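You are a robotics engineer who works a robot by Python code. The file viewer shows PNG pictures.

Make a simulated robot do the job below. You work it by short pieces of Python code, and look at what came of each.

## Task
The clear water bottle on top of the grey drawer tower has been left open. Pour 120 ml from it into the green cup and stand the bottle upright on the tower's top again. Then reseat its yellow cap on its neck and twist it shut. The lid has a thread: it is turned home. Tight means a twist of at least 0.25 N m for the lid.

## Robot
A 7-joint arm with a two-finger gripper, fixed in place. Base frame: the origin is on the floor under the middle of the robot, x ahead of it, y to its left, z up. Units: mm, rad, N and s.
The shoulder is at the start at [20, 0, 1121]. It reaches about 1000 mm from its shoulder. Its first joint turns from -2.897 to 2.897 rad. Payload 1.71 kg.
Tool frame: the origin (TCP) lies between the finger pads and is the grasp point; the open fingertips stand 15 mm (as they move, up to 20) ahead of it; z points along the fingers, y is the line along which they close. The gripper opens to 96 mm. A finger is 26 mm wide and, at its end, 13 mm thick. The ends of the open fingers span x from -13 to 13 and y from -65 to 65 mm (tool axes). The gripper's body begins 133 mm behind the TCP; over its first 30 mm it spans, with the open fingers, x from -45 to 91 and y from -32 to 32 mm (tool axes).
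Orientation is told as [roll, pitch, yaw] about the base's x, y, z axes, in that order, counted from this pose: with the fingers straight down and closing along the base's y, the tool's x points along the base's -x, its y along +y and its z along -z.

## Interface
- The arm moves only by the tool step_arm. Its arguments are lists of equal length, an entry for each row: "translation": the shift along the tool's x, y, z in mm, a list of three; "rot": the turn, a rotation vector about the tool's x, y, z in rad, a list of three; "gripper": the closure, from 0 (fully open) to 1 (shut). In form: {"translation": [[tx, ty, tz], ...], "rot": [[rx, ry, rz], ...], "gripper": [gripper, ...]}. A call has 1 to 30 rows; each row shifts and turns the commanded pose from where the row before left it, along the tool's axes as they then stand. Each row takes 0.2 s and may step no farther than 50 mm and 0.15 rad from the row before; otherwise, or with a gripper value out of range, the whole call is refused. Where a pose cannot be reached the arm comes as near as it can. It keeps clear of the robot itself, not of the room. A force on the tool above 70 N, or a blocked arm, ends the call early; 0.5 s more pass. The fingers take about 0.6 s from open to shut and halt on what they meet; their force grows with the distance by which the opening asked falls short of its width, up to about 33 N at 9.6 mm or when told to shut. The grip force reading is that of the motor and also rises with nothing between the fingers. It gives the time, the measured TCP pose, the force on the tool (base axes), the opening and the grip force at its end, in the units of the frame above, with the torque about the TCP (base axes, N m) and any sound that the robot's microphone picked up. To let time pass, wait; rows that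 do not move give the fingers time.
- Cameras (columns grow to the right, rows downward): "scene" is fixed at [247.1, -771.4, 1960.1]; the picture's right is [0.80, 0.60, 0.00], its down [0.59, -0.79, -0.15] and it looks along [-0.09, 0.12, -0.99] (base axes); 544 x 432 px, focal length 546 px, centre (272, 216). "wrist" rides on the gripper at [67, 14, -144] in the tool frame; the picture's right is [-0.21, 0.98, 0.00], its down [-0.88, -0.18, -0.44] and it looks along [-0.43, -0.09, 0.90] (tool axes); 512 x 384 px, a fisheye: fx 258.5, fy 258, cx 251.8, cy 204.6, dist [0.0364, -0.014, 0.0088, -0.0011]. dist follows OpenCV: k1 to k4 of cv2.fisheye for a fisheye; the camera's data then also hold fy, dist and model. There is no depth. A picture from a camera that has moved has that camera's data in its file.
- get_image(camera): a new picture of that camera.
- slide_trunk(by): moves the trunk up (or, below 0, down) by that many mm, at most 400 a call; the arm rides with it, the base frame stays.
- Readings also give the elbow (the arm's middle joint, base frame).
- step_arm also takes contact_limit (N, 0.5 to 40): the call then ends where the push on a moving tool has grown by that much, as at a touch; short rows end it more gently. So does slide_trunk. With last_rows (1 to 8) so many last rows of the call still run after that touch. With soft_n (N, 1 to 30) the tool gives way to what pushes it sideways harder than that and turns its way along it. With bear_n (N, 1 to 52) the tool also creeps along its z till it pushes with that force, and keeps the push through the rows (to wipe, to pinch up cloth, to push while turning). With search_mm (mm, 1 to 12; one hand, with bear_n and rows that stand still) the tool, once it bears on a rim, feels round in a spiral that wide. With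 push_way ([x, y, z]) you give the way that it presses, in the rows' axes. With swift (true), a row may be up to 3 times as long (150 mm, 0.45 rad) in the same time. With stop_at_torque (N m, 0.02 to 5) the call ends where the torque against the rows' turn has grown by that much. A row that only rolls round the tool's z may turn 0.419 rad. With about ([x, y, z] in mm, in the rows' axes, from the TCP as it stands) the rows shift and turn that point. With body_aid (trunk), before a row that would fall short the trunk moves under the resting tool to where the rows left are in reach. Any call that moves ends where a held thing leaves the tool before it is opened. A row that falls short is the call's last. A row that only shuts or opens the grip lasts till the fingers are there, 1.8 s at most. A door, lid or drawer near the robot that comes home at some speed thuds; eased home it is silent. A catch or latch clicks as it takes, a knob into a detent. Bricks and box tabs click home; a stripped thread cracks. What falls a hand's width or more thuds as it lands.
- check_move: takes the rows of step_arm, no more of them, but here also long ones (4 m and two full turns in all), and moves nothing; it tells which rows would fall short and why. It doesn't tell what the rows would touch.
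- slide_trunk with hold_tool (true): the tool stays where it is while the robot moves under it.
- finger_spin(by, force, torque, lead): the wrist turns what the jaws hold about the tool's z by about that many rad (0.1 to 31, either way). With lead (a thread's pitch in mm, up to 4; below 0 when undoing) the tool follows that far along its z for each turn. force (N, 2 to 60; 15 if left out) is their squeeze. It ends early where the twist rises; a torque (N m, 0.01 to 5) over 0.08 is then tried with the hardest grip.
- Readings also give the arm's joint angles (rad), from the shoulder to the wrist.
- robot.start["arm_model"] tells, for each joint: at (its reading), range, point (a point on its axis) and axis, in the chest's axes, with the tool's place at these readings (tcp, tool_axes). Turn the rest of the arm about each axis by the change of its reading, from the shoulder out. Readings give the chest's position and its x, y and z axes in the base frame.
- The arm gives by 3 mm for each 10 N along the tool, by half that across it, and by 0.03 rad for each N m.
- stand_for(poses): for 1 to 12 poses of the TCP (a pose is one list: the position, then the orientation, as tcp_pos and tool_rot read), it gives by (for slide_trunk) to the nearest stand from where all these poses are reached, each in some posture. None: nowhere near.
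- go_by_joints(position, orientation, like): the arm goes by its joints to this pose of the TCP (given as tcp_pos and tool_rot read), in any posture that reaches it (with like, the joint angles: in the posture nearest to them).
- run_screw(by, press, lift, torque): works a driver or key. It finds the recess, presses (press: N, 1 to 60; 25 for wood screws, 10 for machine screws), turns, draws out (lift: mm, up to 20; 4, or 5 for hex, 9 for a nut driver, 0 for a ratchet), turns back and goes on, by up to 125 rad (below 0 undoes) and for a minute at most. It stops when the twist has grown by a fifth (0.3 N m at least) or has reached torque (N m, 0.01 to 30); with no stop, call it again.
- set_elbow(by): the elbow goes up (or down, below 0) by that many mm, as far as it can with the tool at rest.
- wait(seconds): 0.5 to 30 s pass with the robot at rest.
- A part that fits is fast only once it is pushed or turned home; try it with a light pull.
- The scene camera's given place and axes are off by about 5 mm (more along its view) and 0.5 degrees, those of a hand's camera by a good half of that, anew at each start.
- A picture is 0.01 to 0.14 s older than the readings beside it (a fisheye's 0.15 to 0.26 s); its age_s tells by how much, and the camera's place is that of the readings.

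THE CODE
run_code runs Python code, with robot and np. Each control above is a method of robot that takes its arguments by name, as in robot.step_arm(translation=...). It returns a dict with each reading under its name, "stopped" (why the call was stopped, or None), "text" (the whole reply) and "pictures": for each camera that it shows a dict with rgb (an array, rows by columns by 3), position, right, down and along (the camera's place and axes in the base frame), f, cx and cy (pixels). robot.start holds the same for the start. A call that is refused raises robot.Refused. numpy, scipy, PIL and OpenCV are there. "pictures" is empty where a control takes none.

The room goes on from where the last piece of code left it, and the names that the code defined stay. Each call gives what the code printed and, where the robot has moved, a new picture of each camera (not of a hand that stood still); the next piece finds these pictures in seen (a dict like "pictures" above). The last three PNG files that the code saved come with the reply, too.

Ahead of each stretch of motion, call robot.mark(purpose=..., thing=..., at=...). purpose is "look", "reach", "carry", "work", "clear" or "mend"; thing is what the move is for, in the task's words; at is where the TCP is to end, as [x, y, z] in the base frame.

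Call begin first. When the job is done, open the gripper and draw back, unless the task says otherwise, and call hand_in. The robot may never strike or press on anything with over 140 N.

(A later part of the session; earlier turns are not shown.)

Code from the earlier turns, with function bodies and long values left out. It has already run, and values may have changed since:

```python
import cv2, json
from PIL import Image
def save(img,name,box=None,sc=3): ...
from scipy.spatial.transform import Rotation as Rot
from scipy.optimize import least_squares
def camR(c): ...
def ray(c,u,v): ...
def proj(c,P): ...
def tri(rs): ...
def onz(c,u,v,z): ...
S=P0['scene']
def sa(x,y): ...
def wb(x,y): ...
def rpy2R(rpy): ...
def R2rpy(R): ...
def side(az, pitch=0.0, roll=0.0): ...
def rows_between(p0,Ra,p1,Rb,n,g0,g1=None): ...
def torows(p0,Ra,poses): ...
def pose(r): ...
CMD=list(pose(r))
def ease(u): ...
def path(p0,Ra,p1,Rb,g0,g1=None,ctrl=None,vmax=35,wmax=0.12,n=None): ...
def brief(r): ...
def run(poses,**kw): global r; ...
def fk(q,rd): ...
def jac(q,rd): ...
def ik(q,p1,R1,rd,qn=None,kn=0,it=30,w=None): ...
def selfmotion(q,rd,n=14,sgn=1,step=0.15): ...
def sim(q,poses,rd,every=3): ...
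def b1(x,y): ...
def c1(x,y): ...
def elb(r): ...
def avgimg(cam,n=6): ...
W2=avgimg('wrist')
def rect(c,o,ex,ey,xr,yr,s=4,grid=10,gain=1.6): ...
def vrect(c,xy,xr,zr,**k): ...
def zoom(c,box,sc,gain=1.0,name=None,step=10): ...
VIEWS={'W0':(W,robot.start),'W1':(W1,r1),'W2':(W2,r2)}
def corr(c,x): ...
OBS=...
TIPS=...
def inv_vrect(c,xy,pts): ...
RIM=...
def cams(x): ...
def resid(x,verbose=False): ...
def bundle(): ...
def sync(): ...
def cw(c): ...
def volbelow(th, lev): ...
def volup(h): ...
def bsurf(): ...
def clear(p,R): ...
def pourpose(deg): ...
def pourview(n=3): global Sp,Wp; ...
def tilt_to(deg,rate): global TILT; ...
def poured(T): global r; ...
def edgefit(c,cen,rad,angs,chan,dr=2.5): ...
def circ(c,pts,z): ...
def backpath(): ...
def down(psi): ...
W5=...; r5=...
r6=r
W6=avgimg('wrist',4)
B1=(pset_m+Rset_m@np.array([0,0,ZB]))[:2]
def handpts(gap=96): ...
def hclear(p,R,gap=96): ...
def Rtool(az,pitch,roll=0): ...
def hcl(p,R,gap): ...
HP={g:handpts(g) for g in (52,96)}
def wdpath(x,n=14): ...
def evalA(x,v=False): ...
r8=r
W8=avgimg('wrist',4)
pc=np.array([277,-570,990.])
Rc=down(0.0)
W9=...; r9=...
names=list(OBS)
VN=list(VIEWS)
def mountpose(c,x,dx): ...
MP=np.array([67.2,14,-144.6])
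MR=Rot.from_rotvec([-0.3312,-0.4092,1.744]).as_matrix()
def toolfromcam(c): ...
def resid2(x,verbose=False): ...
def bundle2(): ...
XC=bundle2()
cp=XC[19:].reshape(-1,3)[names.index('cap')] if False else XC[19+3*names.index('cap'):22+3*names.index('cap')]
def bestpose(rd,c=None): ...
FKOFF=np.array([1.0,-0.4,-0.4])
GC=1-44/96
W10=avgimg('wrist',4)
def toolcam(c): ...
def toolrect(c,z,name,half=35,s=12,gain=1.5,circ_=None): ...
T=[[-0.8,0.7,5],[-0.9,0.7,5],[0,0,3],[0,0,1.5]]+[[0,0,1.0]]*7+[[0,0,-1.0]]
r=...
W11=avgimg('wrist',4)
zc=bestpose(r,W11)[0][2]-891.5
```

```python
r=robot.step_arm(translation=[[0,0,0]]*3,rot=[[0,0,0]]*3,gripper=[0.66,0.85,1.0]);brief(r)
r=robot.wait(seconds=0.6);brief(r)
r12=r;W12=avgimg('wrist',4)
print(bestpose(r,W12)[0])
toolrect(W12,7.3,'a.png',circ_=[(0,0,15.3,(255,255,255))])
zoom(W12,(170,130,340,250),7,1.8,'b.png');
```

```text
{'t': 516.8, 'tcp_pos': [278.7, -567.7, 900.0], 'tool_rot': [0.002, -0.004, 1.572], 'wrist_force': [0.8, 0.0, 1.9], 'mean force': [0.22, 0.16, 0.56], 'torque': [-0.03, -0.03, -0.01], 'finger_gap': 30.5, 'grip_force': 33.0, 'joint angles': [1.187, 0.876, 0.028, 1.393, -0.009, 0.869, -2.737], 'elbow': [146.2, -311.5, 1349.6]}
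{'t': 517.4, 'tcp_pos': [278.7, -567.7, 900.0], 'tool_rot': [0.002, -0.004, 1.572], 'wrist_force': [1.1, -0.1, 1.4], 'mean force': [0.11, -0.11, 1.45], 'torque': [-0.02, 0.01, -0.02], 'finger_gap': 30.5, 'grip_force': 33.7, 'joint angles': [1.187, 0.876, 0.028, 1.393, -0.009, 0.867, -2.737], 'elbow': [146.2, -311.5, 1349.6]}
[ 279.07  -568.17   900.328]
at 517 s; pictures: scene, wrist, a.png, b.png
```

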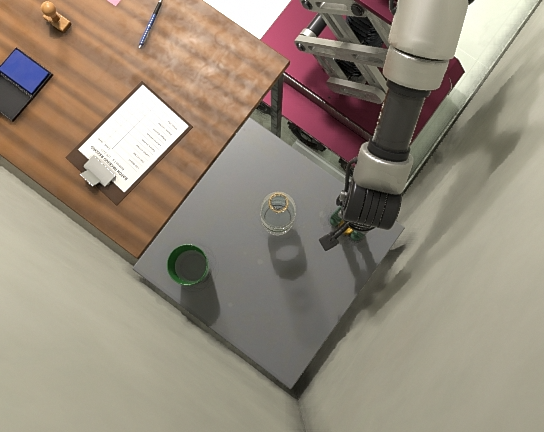

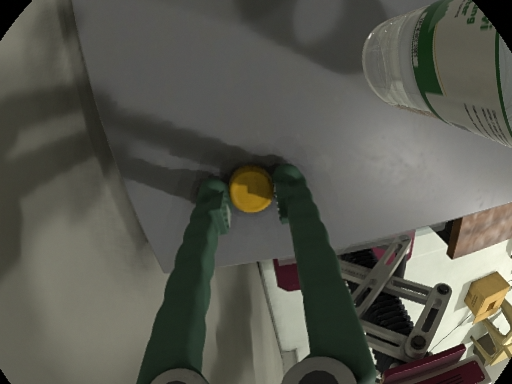

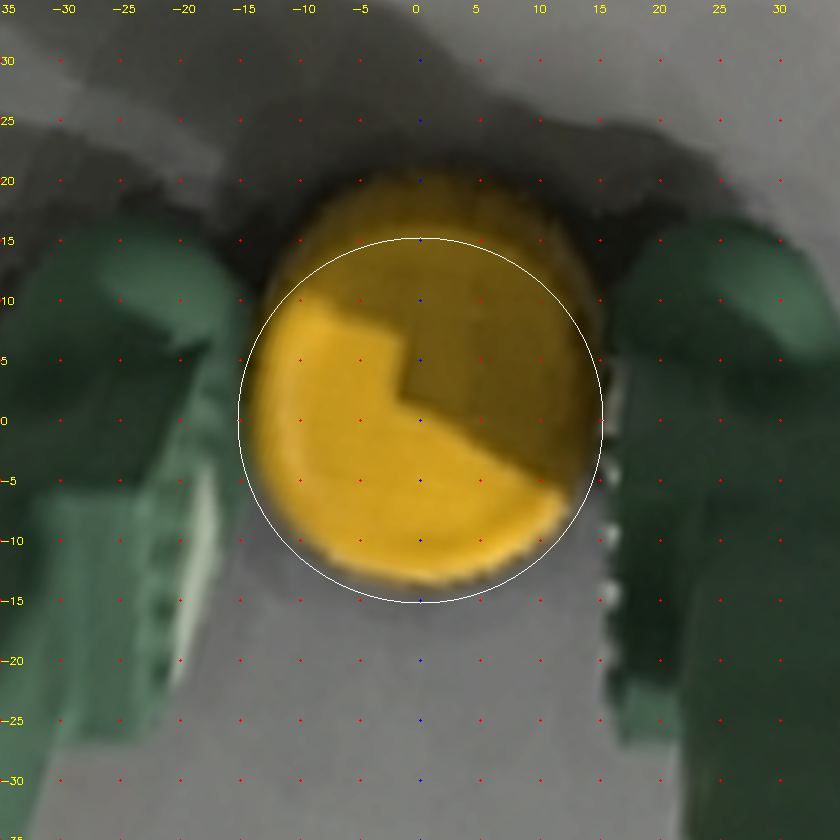

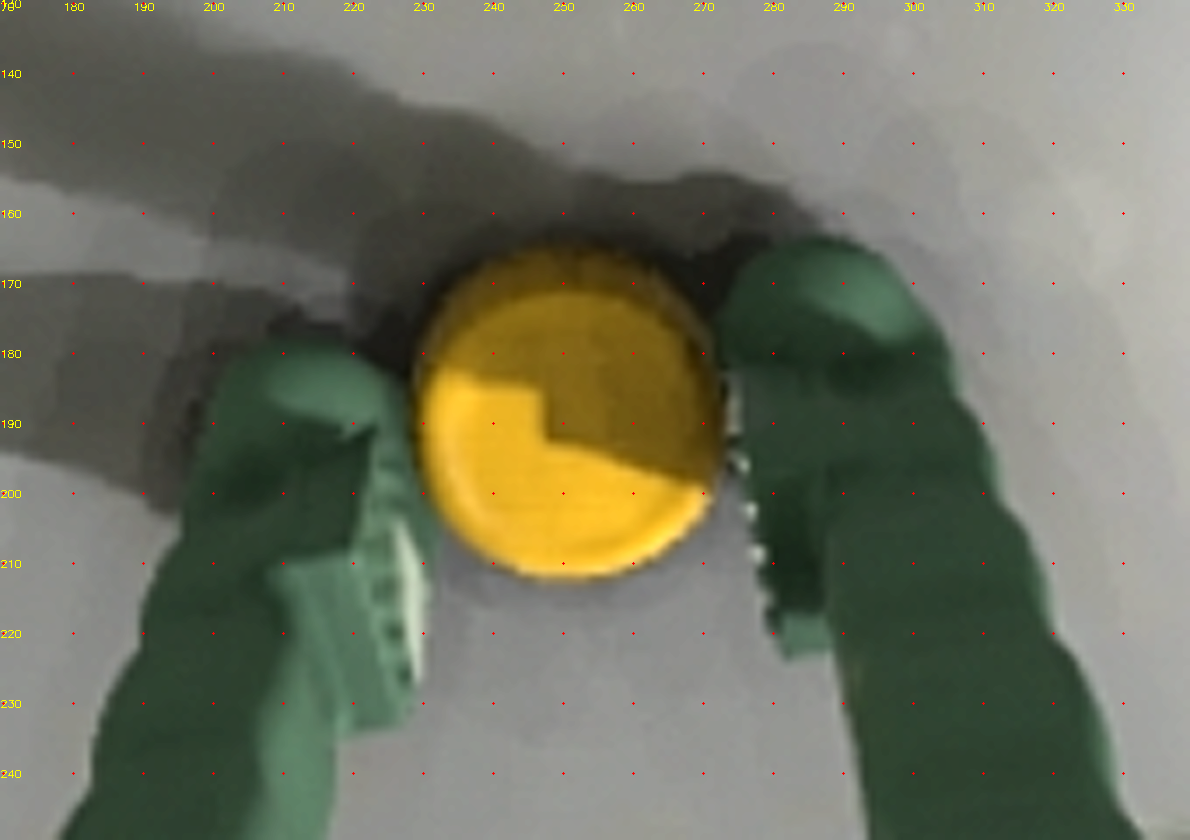

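```python
CMD[:]=[bestpose(r,W12)[0],pose(r)[1]]
NECK=np.array([160.0,-639.6]);PSI=0.1;Rn=down(PSI);CAPT=np.array([0.9,0.3,0])
ph=np.r_[NECK,1125.]-Rn@CAPT
ps=path(CMD[0],CMD[1],ph,Rn,1.0,ctrl=[[279,-568,1090],[235,-598,1185]],vmax=30)
HP[31]=handpts(31)
for x in ps[::2]: print(x[0].round(0),hcl(x[0]-[0,0,8],x[1],31).round(0))
q=sim(np.array(r['joint angles']),ps,r,every=6)
ck=robot.check_move(**torows(CMD[0],CMD[1],ps))['text'];print(ck)
if 'every row' in ck and q[6]>-2.9:
    robot.mark(purpose='carry',thing='yellow cap to the bottle neck',at=[160,-640,1105])
    run(ps);print(elb(r),r['chest position'])
    r13=r;W13=avgimg('wrist',5);S13=avgimg('scene',3);print(bestpose(r,W13)[0])
    zoom(W13,(170,110,340,250),7,1.8,'b.png')
    toolrect(W13,bestpose(r,W13)[0][2]-1079.5,'a.png',circ_=[(0,0,15.3,(255,255,255))])
```

```text
[ 279. -568.  905.] [54.  5. 65.]
[ 278. -569.  937.] [58. 38. 66.]
[ 275. -571.  989.] [66. 90. 69.]
[ 267. -576. 1047.] [ 65. 147.  78.]
[ 252. -585. 1096.] [ 57. 197.  92.]
[ 232. -598. 1129.] [ 43. 230. 113.]
[ 208. -612. 1142.] [ 35. 243. 137.]
[ 185. -625. 1140.] [ 27. 240. 160.]
[ 167. -635. 1130.] [ 18. 231. 178.]
[ 160. -639. 1125.] [ 14. 226. 185.]
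1 [ 279. -568.  905.] [ 1.19  0.87  0.03  1.39 -0.01  0.88 -2.73] elbow [ 167. -308. 1348.] wrist [ 280. -569. 1162.]
7 [ 267. -576. 1047.] [ 1.21  0.71  0.02  1.25  0.    1.18 -2.73] elbow [ 147. -274. 1398.] wrist [ 267. -577. 1304.]
13 [ 208. -612. 1142.] [ 1.31  0.72  0.01  0.95  0.01  1.47 -2.8 ] elbow [ 119. -284. 1397.] wrist [ 208. -612. 1399.]
19 [ 160. -639. 1125.] [ 1.39  0.78 -0.    0.9   0.02  1.46 -2.86] elbow [  99. -305. 1380.] wrist [ 160. -639. 1382.]
every row is in reach
{'t': 521.6, 'tcp_pos': [159.8, -638.4, 1127.1], 'tool_rot': [-0.002, 0.009, 1.471], 'wrist_force': [0.9, -0.9, -0.6], 'torque': [0.01, 0.0, -0.03], 'finger_gap': 30.5, 'grip_force': 32.7, 'joint angles': [1.398, 0.764, 0.021, 0.92, 0.002, 1.445, -2.855], 'elbow': [74.6, -304.2, 1388.4]}
err [-0.6  0.3  2.1] [ 0.002  0.009 -0.   ]
[  96. -302. 1384.] [18.1, -0.7, 1121.5]
[ 160.416 -637.92  1126.376]
at 522 s; pictures: scene, wrist, b.png, a.png
```

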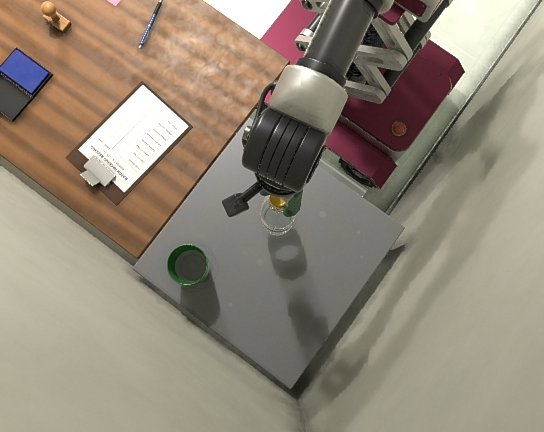

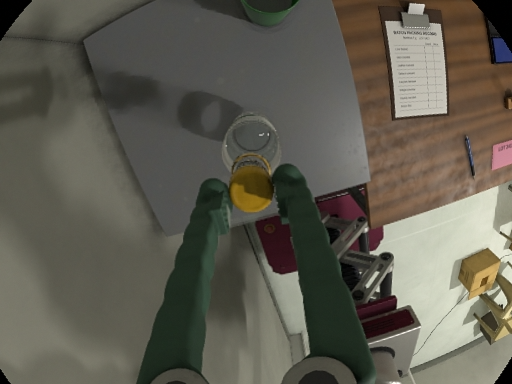

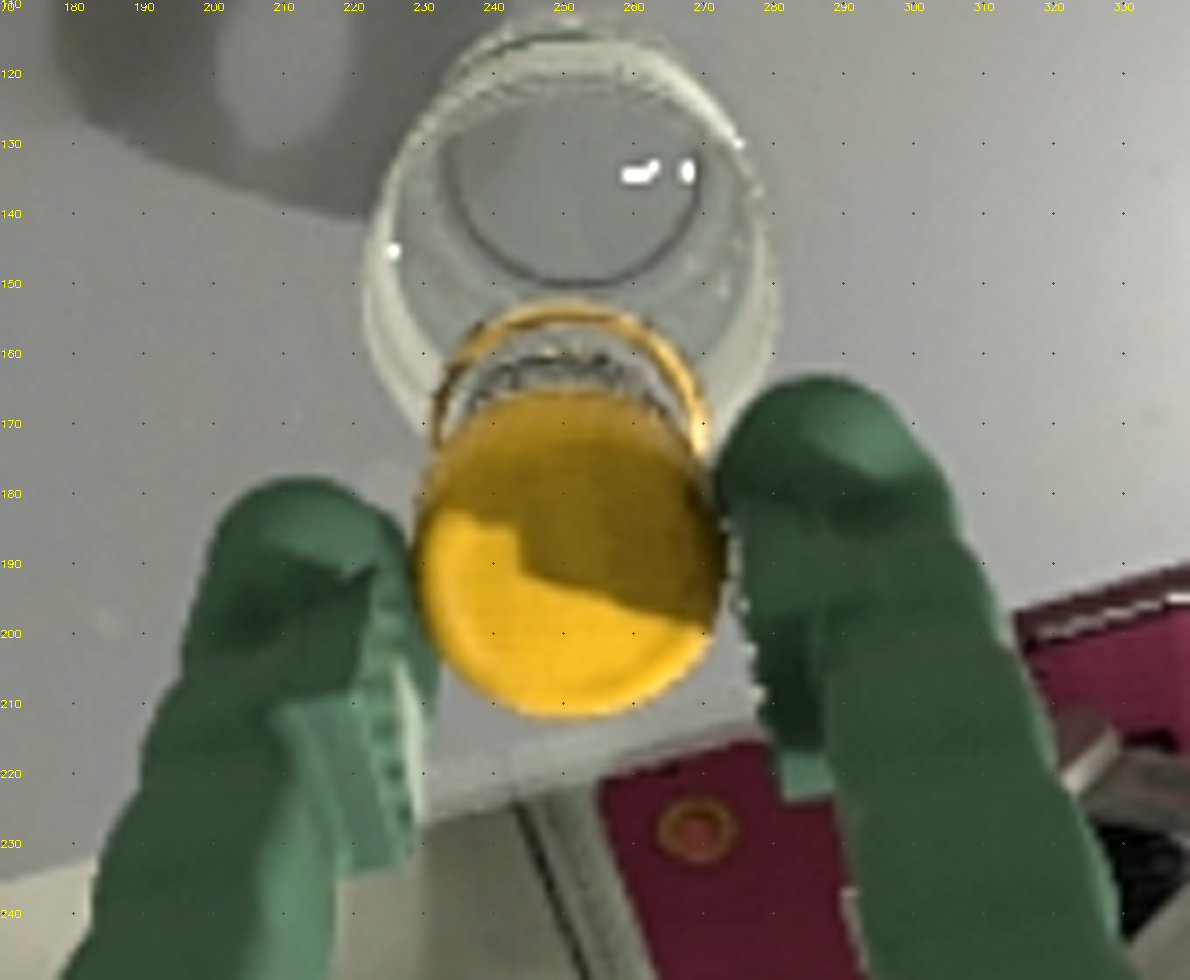

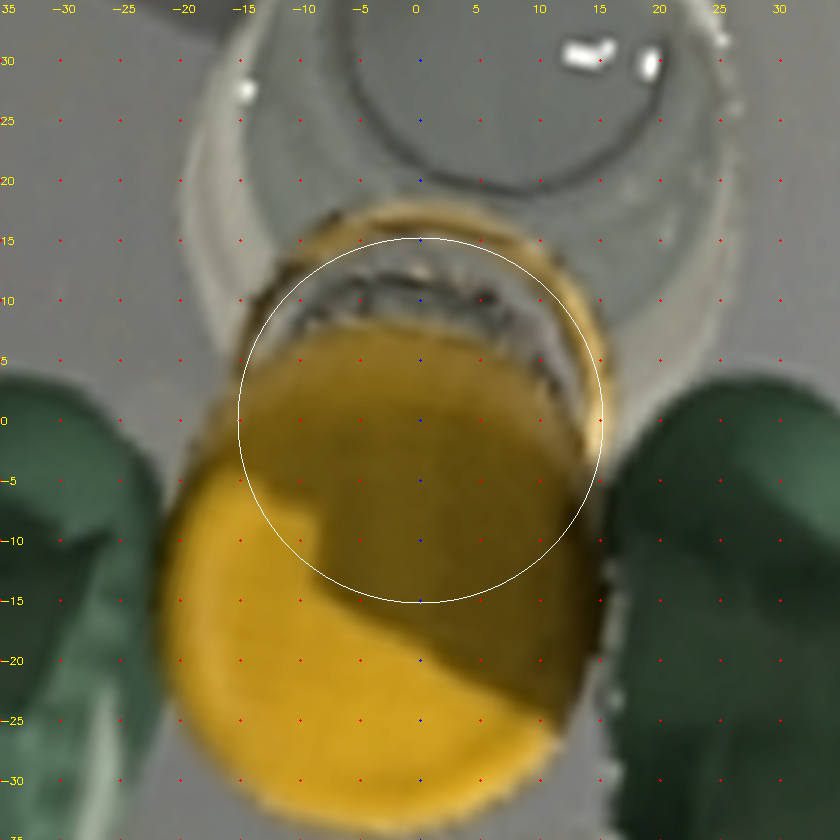

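```python
T=[[0.2,-0.15,4],[0.2,-0.15,4],[0,0,3],[0,0,2]]+[[0,0,1.2]]*12
Q=[[-0.001,-0.005,0]]*2+[[0,0,0]]*14
r=robot.step_arm(translation=T,rot=Q,gripper=[1.0]*len(T),contact_limit=4)
print(r['text'])
r=robot.wait(seconds=1);brief(r)
r14=r;W14=avgimg('wrist',5);S14=avgimg('scene',3);print(bestpose(r,W14)[0])
zoom(W14,(170,110,340,250),7,1.8,'b.png')
toolrect(W14,bestpose(r,W14)[0][2]-1079.5,'a.png',circ_=[(0,0,15.3,(255,255,255))])
zoom(S14,(240,170,320,250),10,1.3,'c.png');
```

```text
t: 524.5
tcp_pos: [160.2, -636.6, 1106.9]
tool_rot: [0.001, -0.004, 1.47]
wrist_force: [-0.6, 0.2, 0.6]
torque: [-0.04, 0.11, -0.04]
finger_gap: 30.5
grip_force: 32.5
joint angles: [1.398, 0.778, 0.021, 0.951, 0.0, 1.414, -2.854]
elbow: [76.6, -305.4, 1379.4]
joints allow a turn about the tool's z of: [6.283, -0.349]
trunk travel left (down, up): [-201.0, 184.0]
chest position: [18.0, -0.7, 1121.5]
chest axes: [[0.9999, 0.0, -0.0165], [0.0, 1.0, 0.0001], [0.0165, -0.0001, 0.9999]]
stops so far: 1
stopped in row 12: the force on the tool changed by as much as was asked; the commanded pose now lies on the row's line, as far along as the tool got
{'t': 525.5, 'tcp_pos': [160.2, -636.6, 1106.9], 'tool_rot': [0.001, -0.004, 1.47], 'wrist_force': [0.3, -0.1, 0.2], 'mean force': [-0.01, 0.02, 0.56], 'torque': [-0.01, 0.08, 0.01], 'finger_gap': 30.5, 'grip_force': 32.5, 'joint angles': [1.398, 0.778, 0.023, 0.949, 0.0, 1.414, -2.854], 'elbow': [76.6, -305.4, 1379.4]}
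[ 160.609 -637.599 1107.082]
at 525 s; pictures: scene, wrist, b.png, a.png, c.png
```

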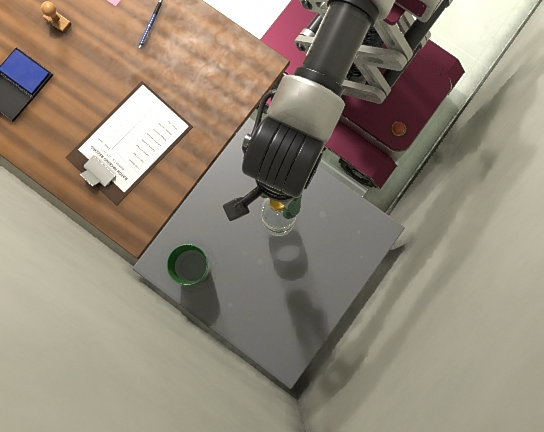

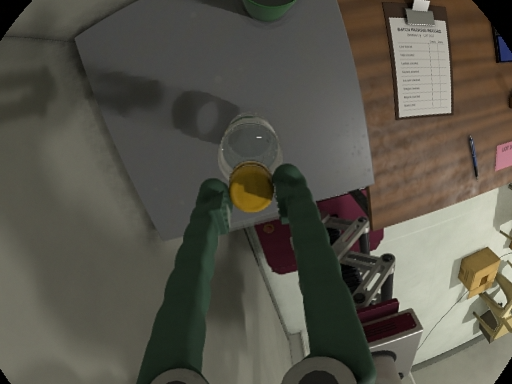

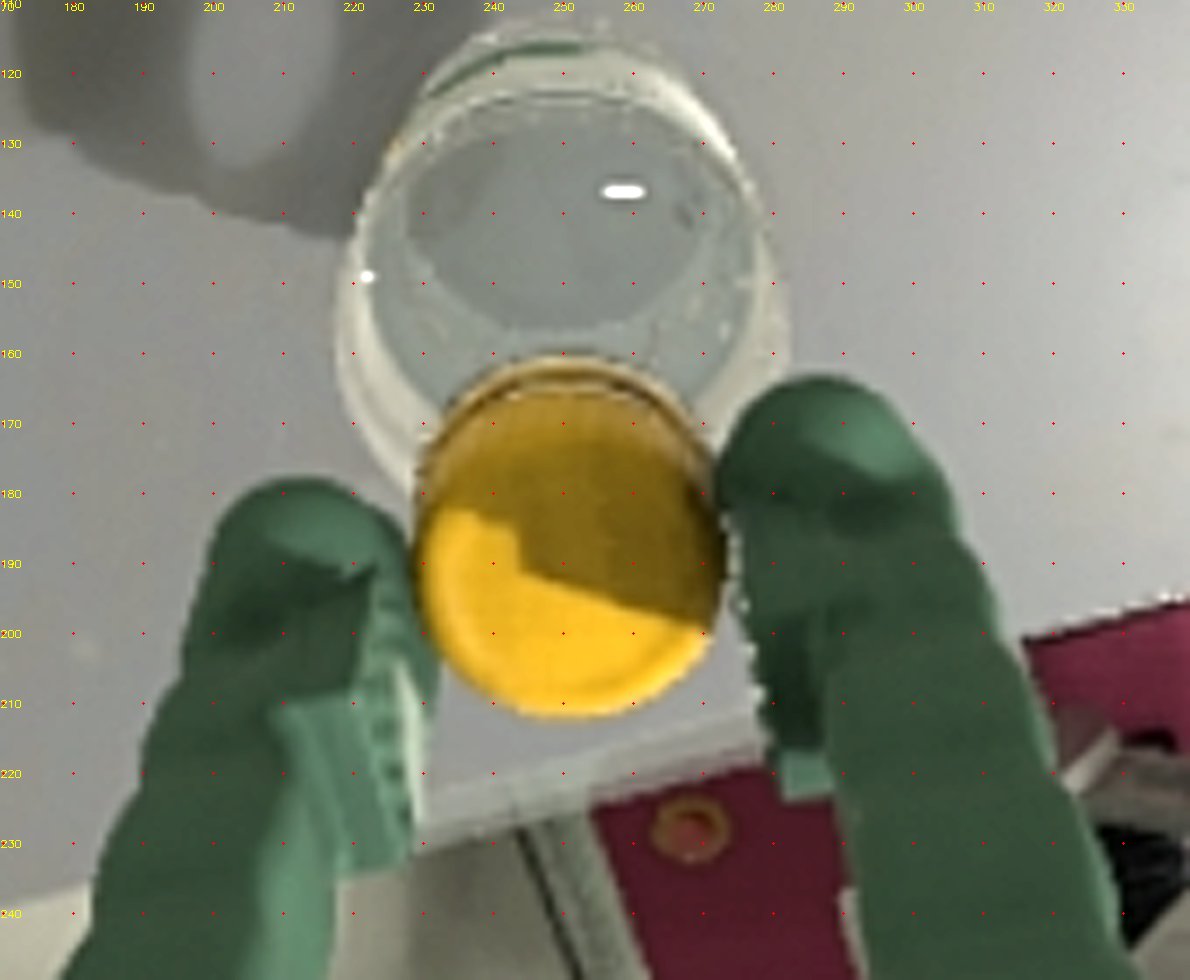

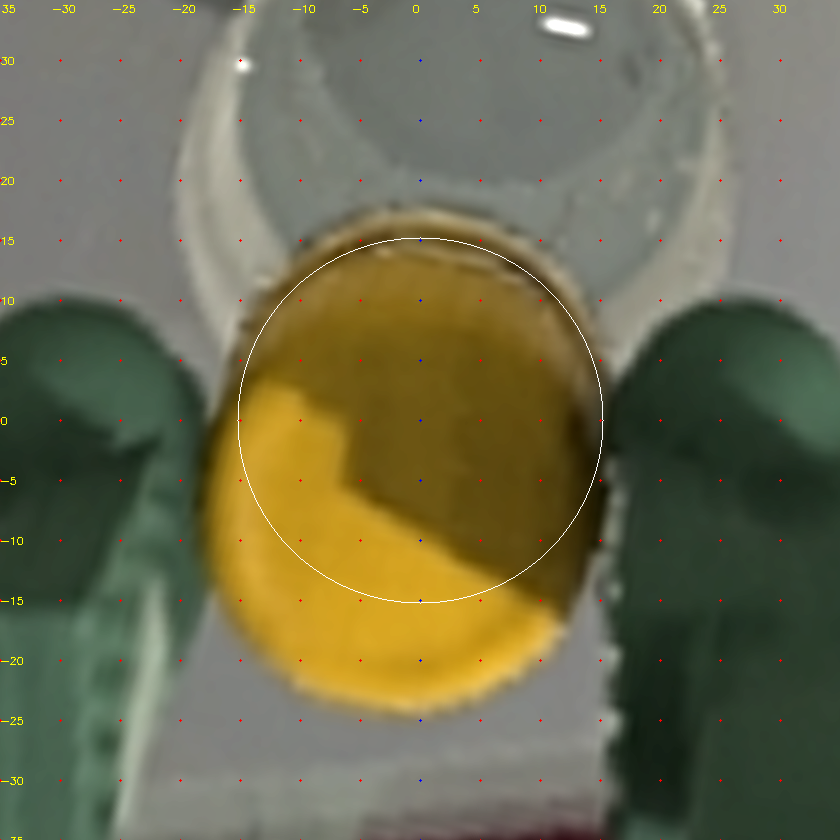

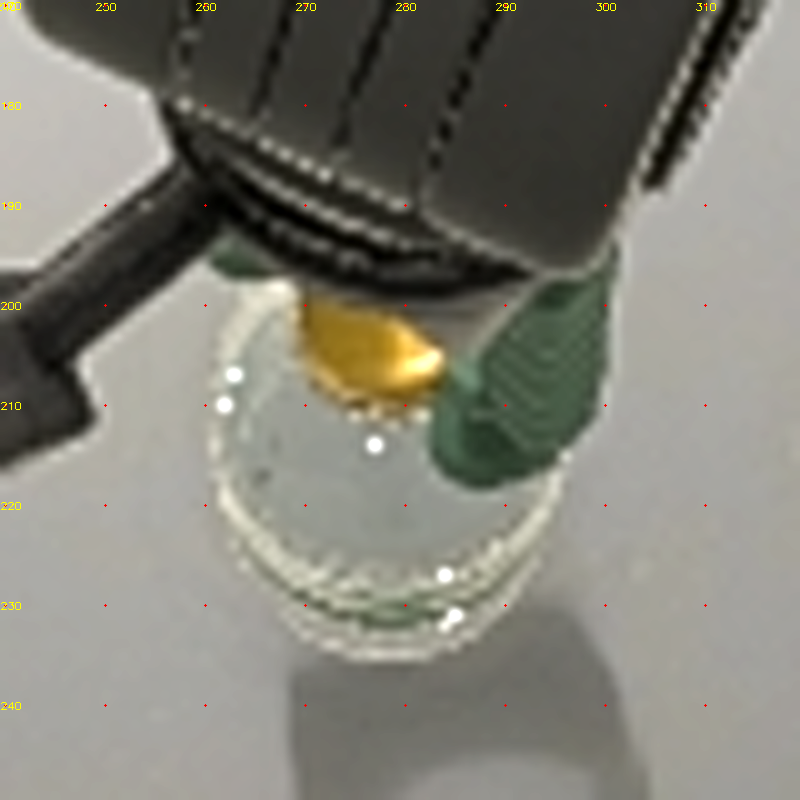

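```python
robot.mark(purpose='work',thing='twist the yellow cap shut',at=[160,-638,1103])
def twist(steps,bear,tq,still=2):
    global r
    Q=[[0,0,0]]*still+[[0,0,float(a)] for a in steps]
    r=robot.step_arm(translation=[[0,0,0]]*len(Q),rot=Q,gripper=[1.0]*len(Q),bear_n=bear,stop_at_torque=tq,about=[0.8,0,14])
    print(r['text'])
def look(tag=''):
    global Wl,Sl
    Wl=avgimg('wrist',4);Sl=avgimg('scene',3);print('best',bestpose(r,Wl)[0])
    zoom(Wl,(170,100,340,250),7,1.8,'b.png');zoom(Sl,(240,170,320,250),10,1.3,'c.png')
twist([0.07]+[0.15]*19+[0.07],22,0.3,still=3)
look()
```

```text
t: 530.7
tcp_pos: [161.3, -639.7, 1105.7]
tool_rot: [0.014, -0.004, -1.51]
wrist_force: [2.6, -1.6, 21.1]
torque: [0.03, -0.38, 0.01]
finger_gap: 30.5
grip_force: 32.7
joint angles: [1.161, 0.827, -0.539, 0.951, 0.421, 1.447, -0.087]
elbow: [127.8, -302.4, 1370.8]
joints allow a turn about the tool's z of: [3.316, -3.316]
trunk travel left (down, up): [-201.0, 184.0]
chest position: [17.7, 0.9, 1122.0]
chest axes: [[0.9999, 0.0, -0.0163], [0.0, 1.0, -0.0013], [0.0163, 0.0013, 0.9999]]
stops so far: 1
best [ 161.579 -639.484 1105.353]
at 531 s; pictures: scene, wrist, b.png, c.png
```

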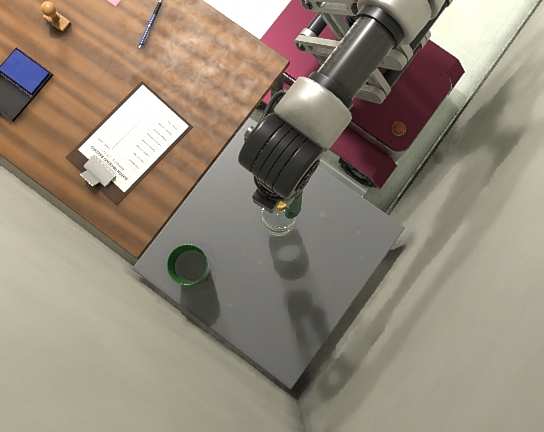

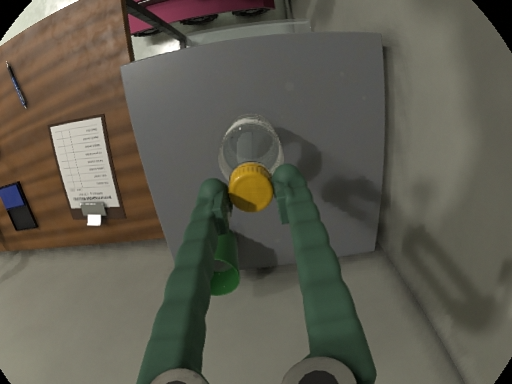

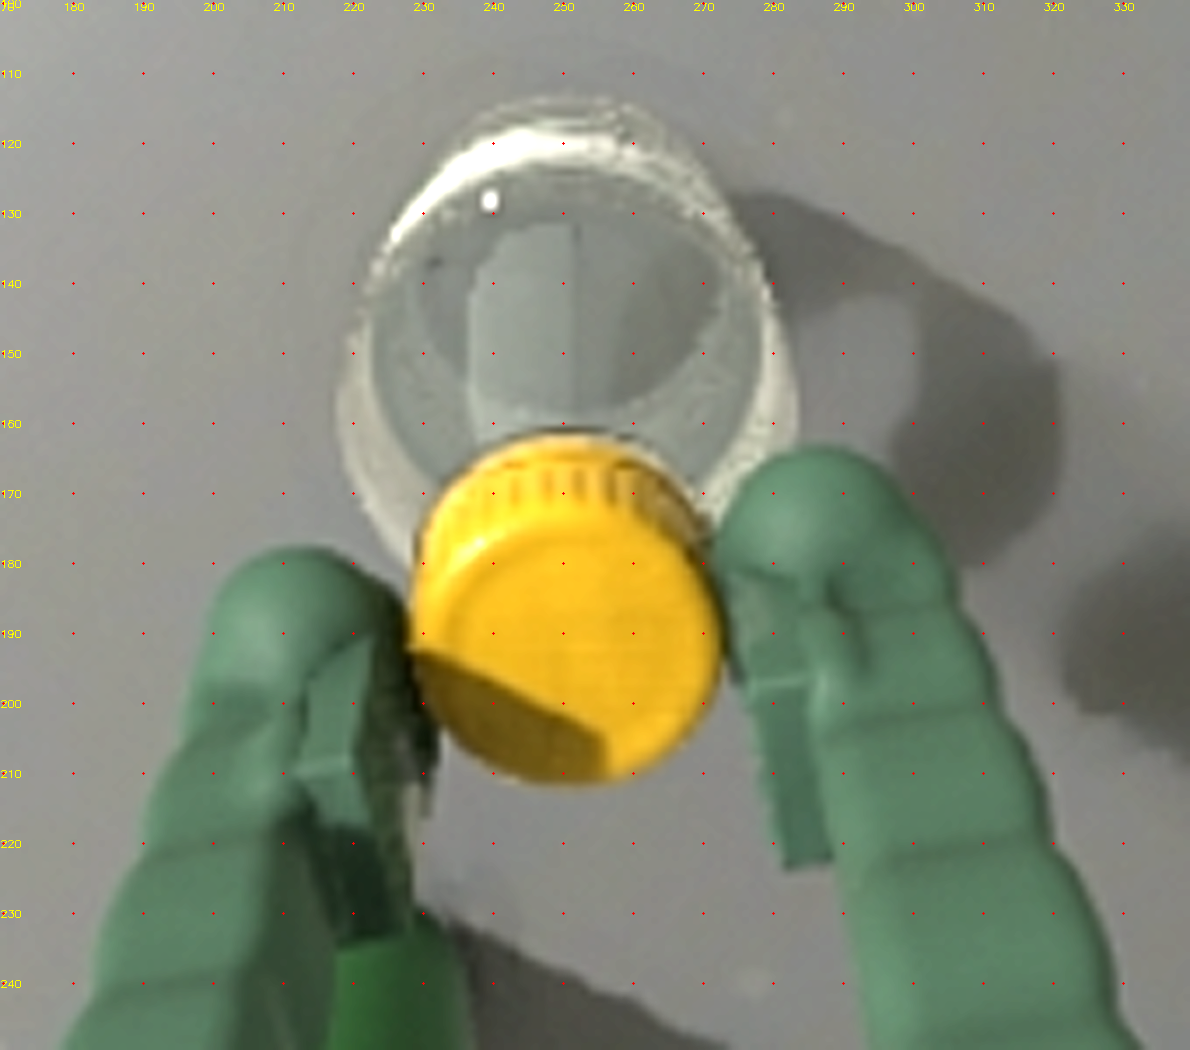

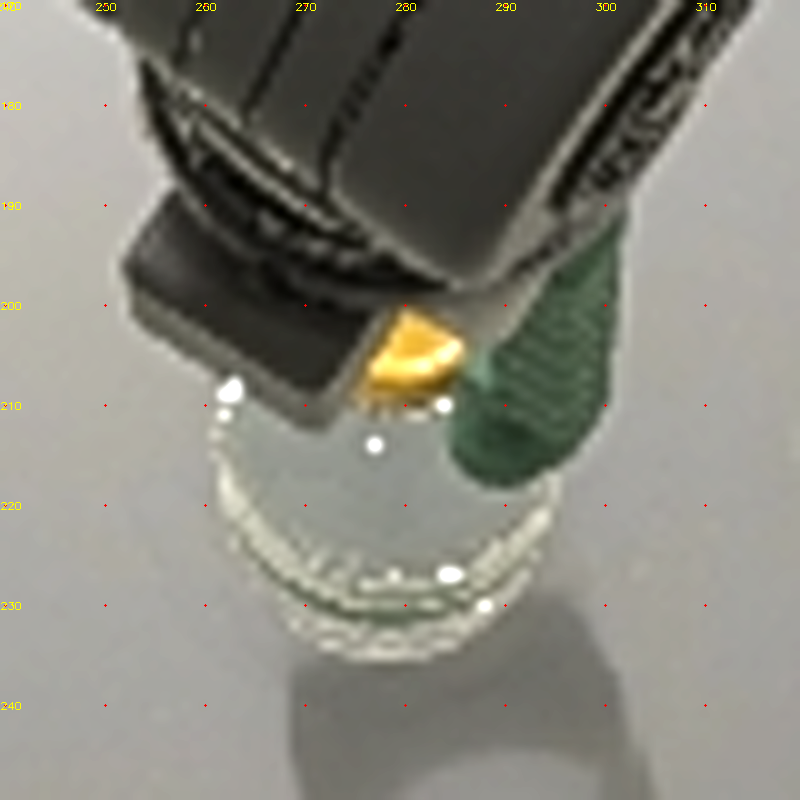

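```python
S15=Sl
twist([0.06]+[0.12]*23+[0.06],30,0.35,still=1)
print(elb(r))
look()
```

```text
t: 538.1
tcp_pos: [159.6, -636.5, 1104.5]
tool_rot: [0.004, 0.01, 1.892]
wrist_force: [0.0, -0.4, 31.8]
torque: [-0.04, 0.05, 0.28]
finger_gap: 30.5
grip_force: 32.6
joint angles: [0.988, 0.944, -1.021, 0.977, 0.78, 1.541, 2.616]
elbow: [179.0, -299.3, 1340.4]
joints allow a turn about the tool's z of: [0.349, -6.109]
trunk travel left (down, up): [-201.0, 184.0]
chest position: [18.0, 1.3, 1121.0]
chest axes: [[0.9999, 0.0, -0.0161], [0.0, 1.0, -0.002], [0.0161, 0.002, 0.9999]]
stops so far: 1
[ 200. -298. 1339.]
best [ 159.427 -637.064 1103.815]
at 538 s; pictures: scene, wrist, b.png, c.png
```

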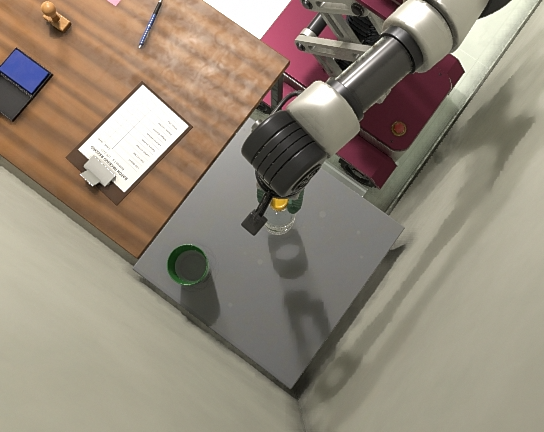

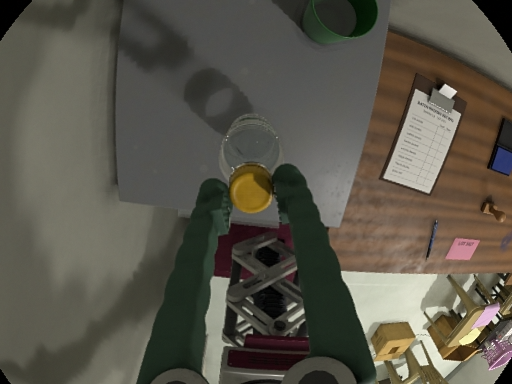

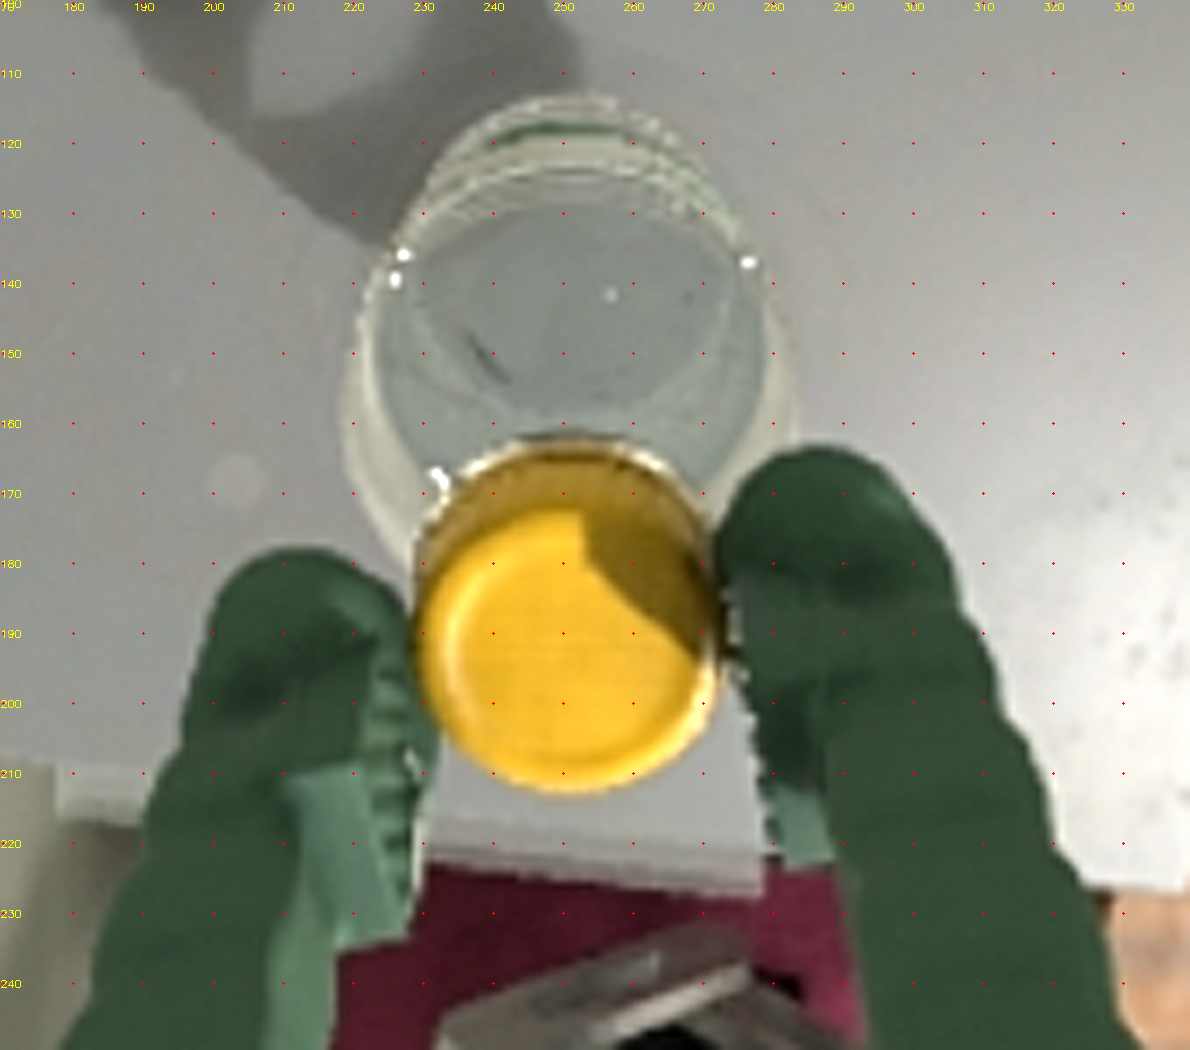

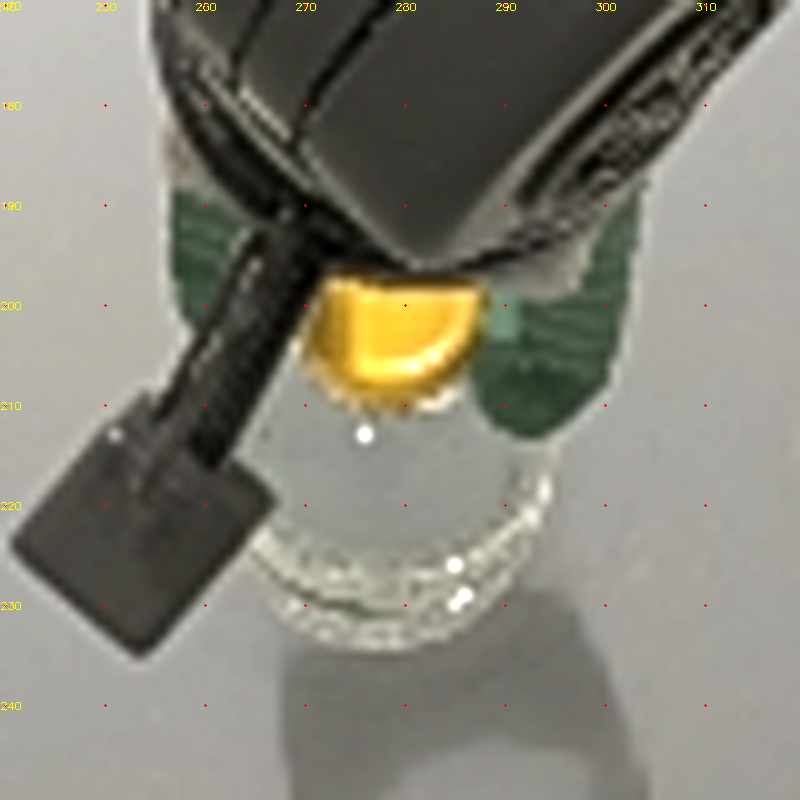

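```python
def tq(n=8):
    global r
    T=[];F=[]
    for i in range(n):
        r=robot.wait(seconds=0.5);T.append(r['torque']);F.append(r['mean force'])
    print('torque',np.mean(T,0),'z each',np.array(T)[:,2],'force',np.mean(F,0),'yaw',r['tool_rot'],'z',r['tcp_pos'][2]);return np.mean(T,0)
tq()
W16=Wl;S16=Sl
def unwrap(c,cen,name=None,rad=31.5,zr=(925,1000),a0=-np.pi,a1=np.pi,s=4):
    A=np.arange(a0,a1,1/(rad*s));Zs=np.arange(zr[1],zr[0],-1/s);AA,ZZ=np.meshgrid(A,Zs)
    P=np.stack([cen[0]+rad*np.sin(AA).ravel(),cen[1]-rad*np.cos(AA).ravel(),ZZ.ravel()],1)
    uv=proj(cw(c),P).astype(np.float32)
    im=cv2.remap(c['rgb'],uv[:,0].reshape(AA.shape),uv[:,1].reshape(AA.shape),cv2.INTER_CUBIC)
    im=np.clip(im*1.7,0,255).astype(np.uint8)
    for a in np.arange(-3,3.1,0.5):
        if a0<a<a1: cv2.putText(im,'|%g'%a,(int((a-a0)*rad*s),12),0,0.4,(255,255,0),1)
    return im
Image.fromarray(np.vstack([unwrap(c,(160.2,-639)) for c in (W13,W14,W16)])).save('a.png')
Image.fromarray(np.hstack([zoom(c,(255,205,300,240),12,1.3) for c in (S14,S15,S16)])).save('c.png')
```

```text
torque [-0.085  0.075  0.121] z each [0.21 0.21 0.19 0.12 0.07 0.06 0.05 0.06] force [ 0.55  -0.131 31.361] yaw [0.005, 0.012, 1.888] z 1104.5
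at 542 s; pictures: scene, wrist, a.png, c.png
```

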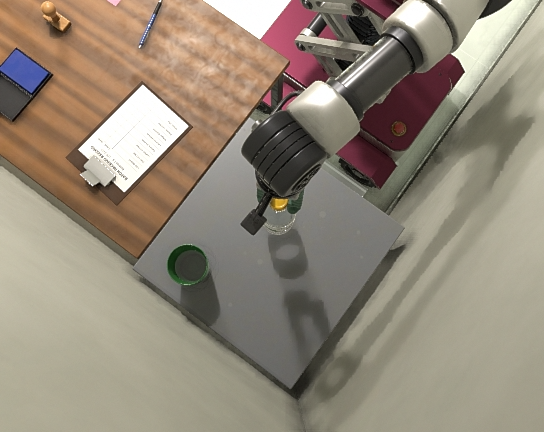

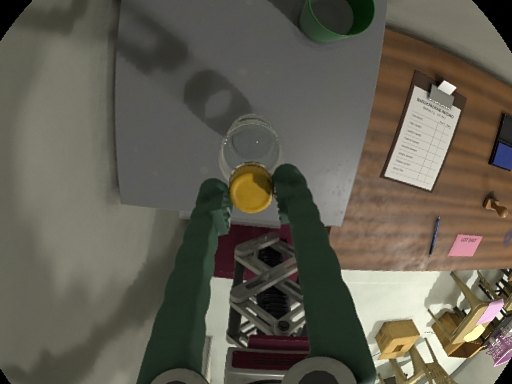

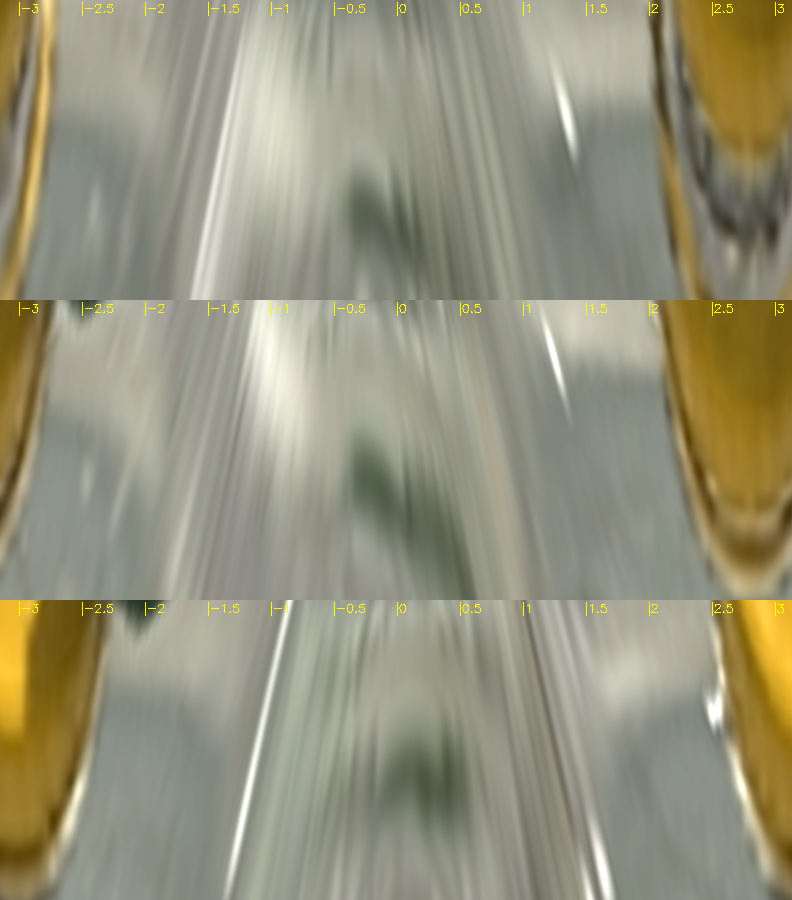

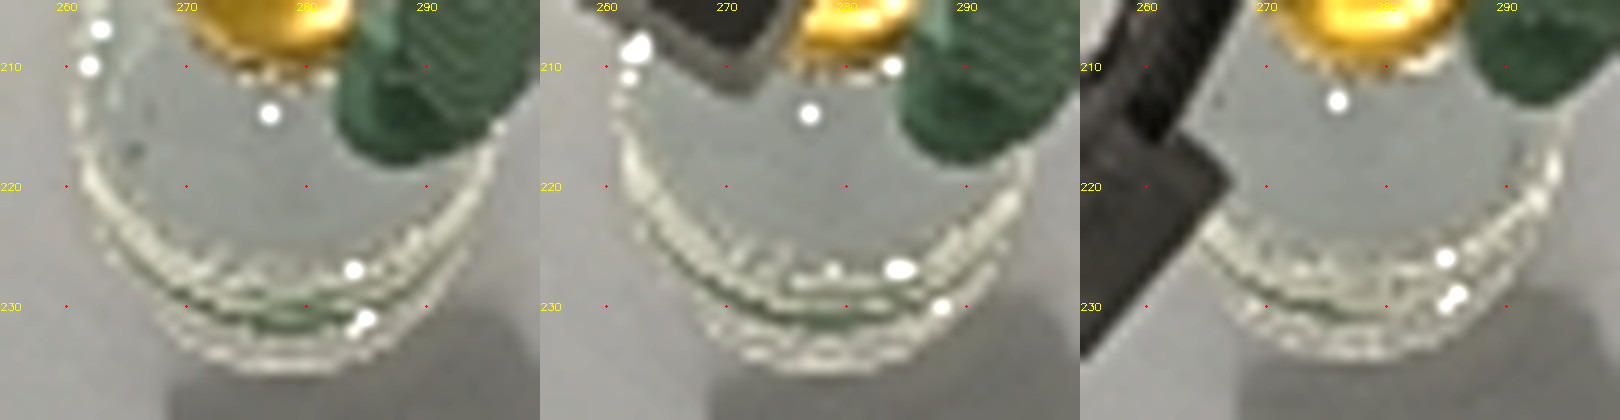

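```python
twist([0.03]+[0.05]*5,42,0.36,still=4)
look()
Image.fromarray(np.hstack([zoom(c,(255,195,300,240),12,1.3) for c in (S16,Sl)])).save('c.png')
```

```text
t: 545.4
tcp_pos: [158.4, -636.5, 1103.1]
tool_rot: [-0.001, 0.012, 1.619]
wrist_force: [-0.2, -0.7, 41.6]
torque: [-0.06, -0.04, 0.34]
finger_gap: 30.5
grip_force: 33.1
joint angles: [0.977, 0.956, -1.058, 0.981, 0.812, 1.552, 2.875]
elbow: [181.4, -300.6, 1340.0]
joints allow a turn about the tool's z of: [0.175, -6.283]
trunk travel left (down, up): [-201.0, 184.0]
chest position: [17.6, 1.7, 1121.0]
chest axes: [[0.9999, 0.0, -0.0158], [0.0, 1.0, -0.0024], [0.0158, 0.0024, 0.9999]]
stops so far: 1
best [ 158.686 -636.788 1102.902]
at 545 s; pictures: scene, wrist, b.png, c.png
```

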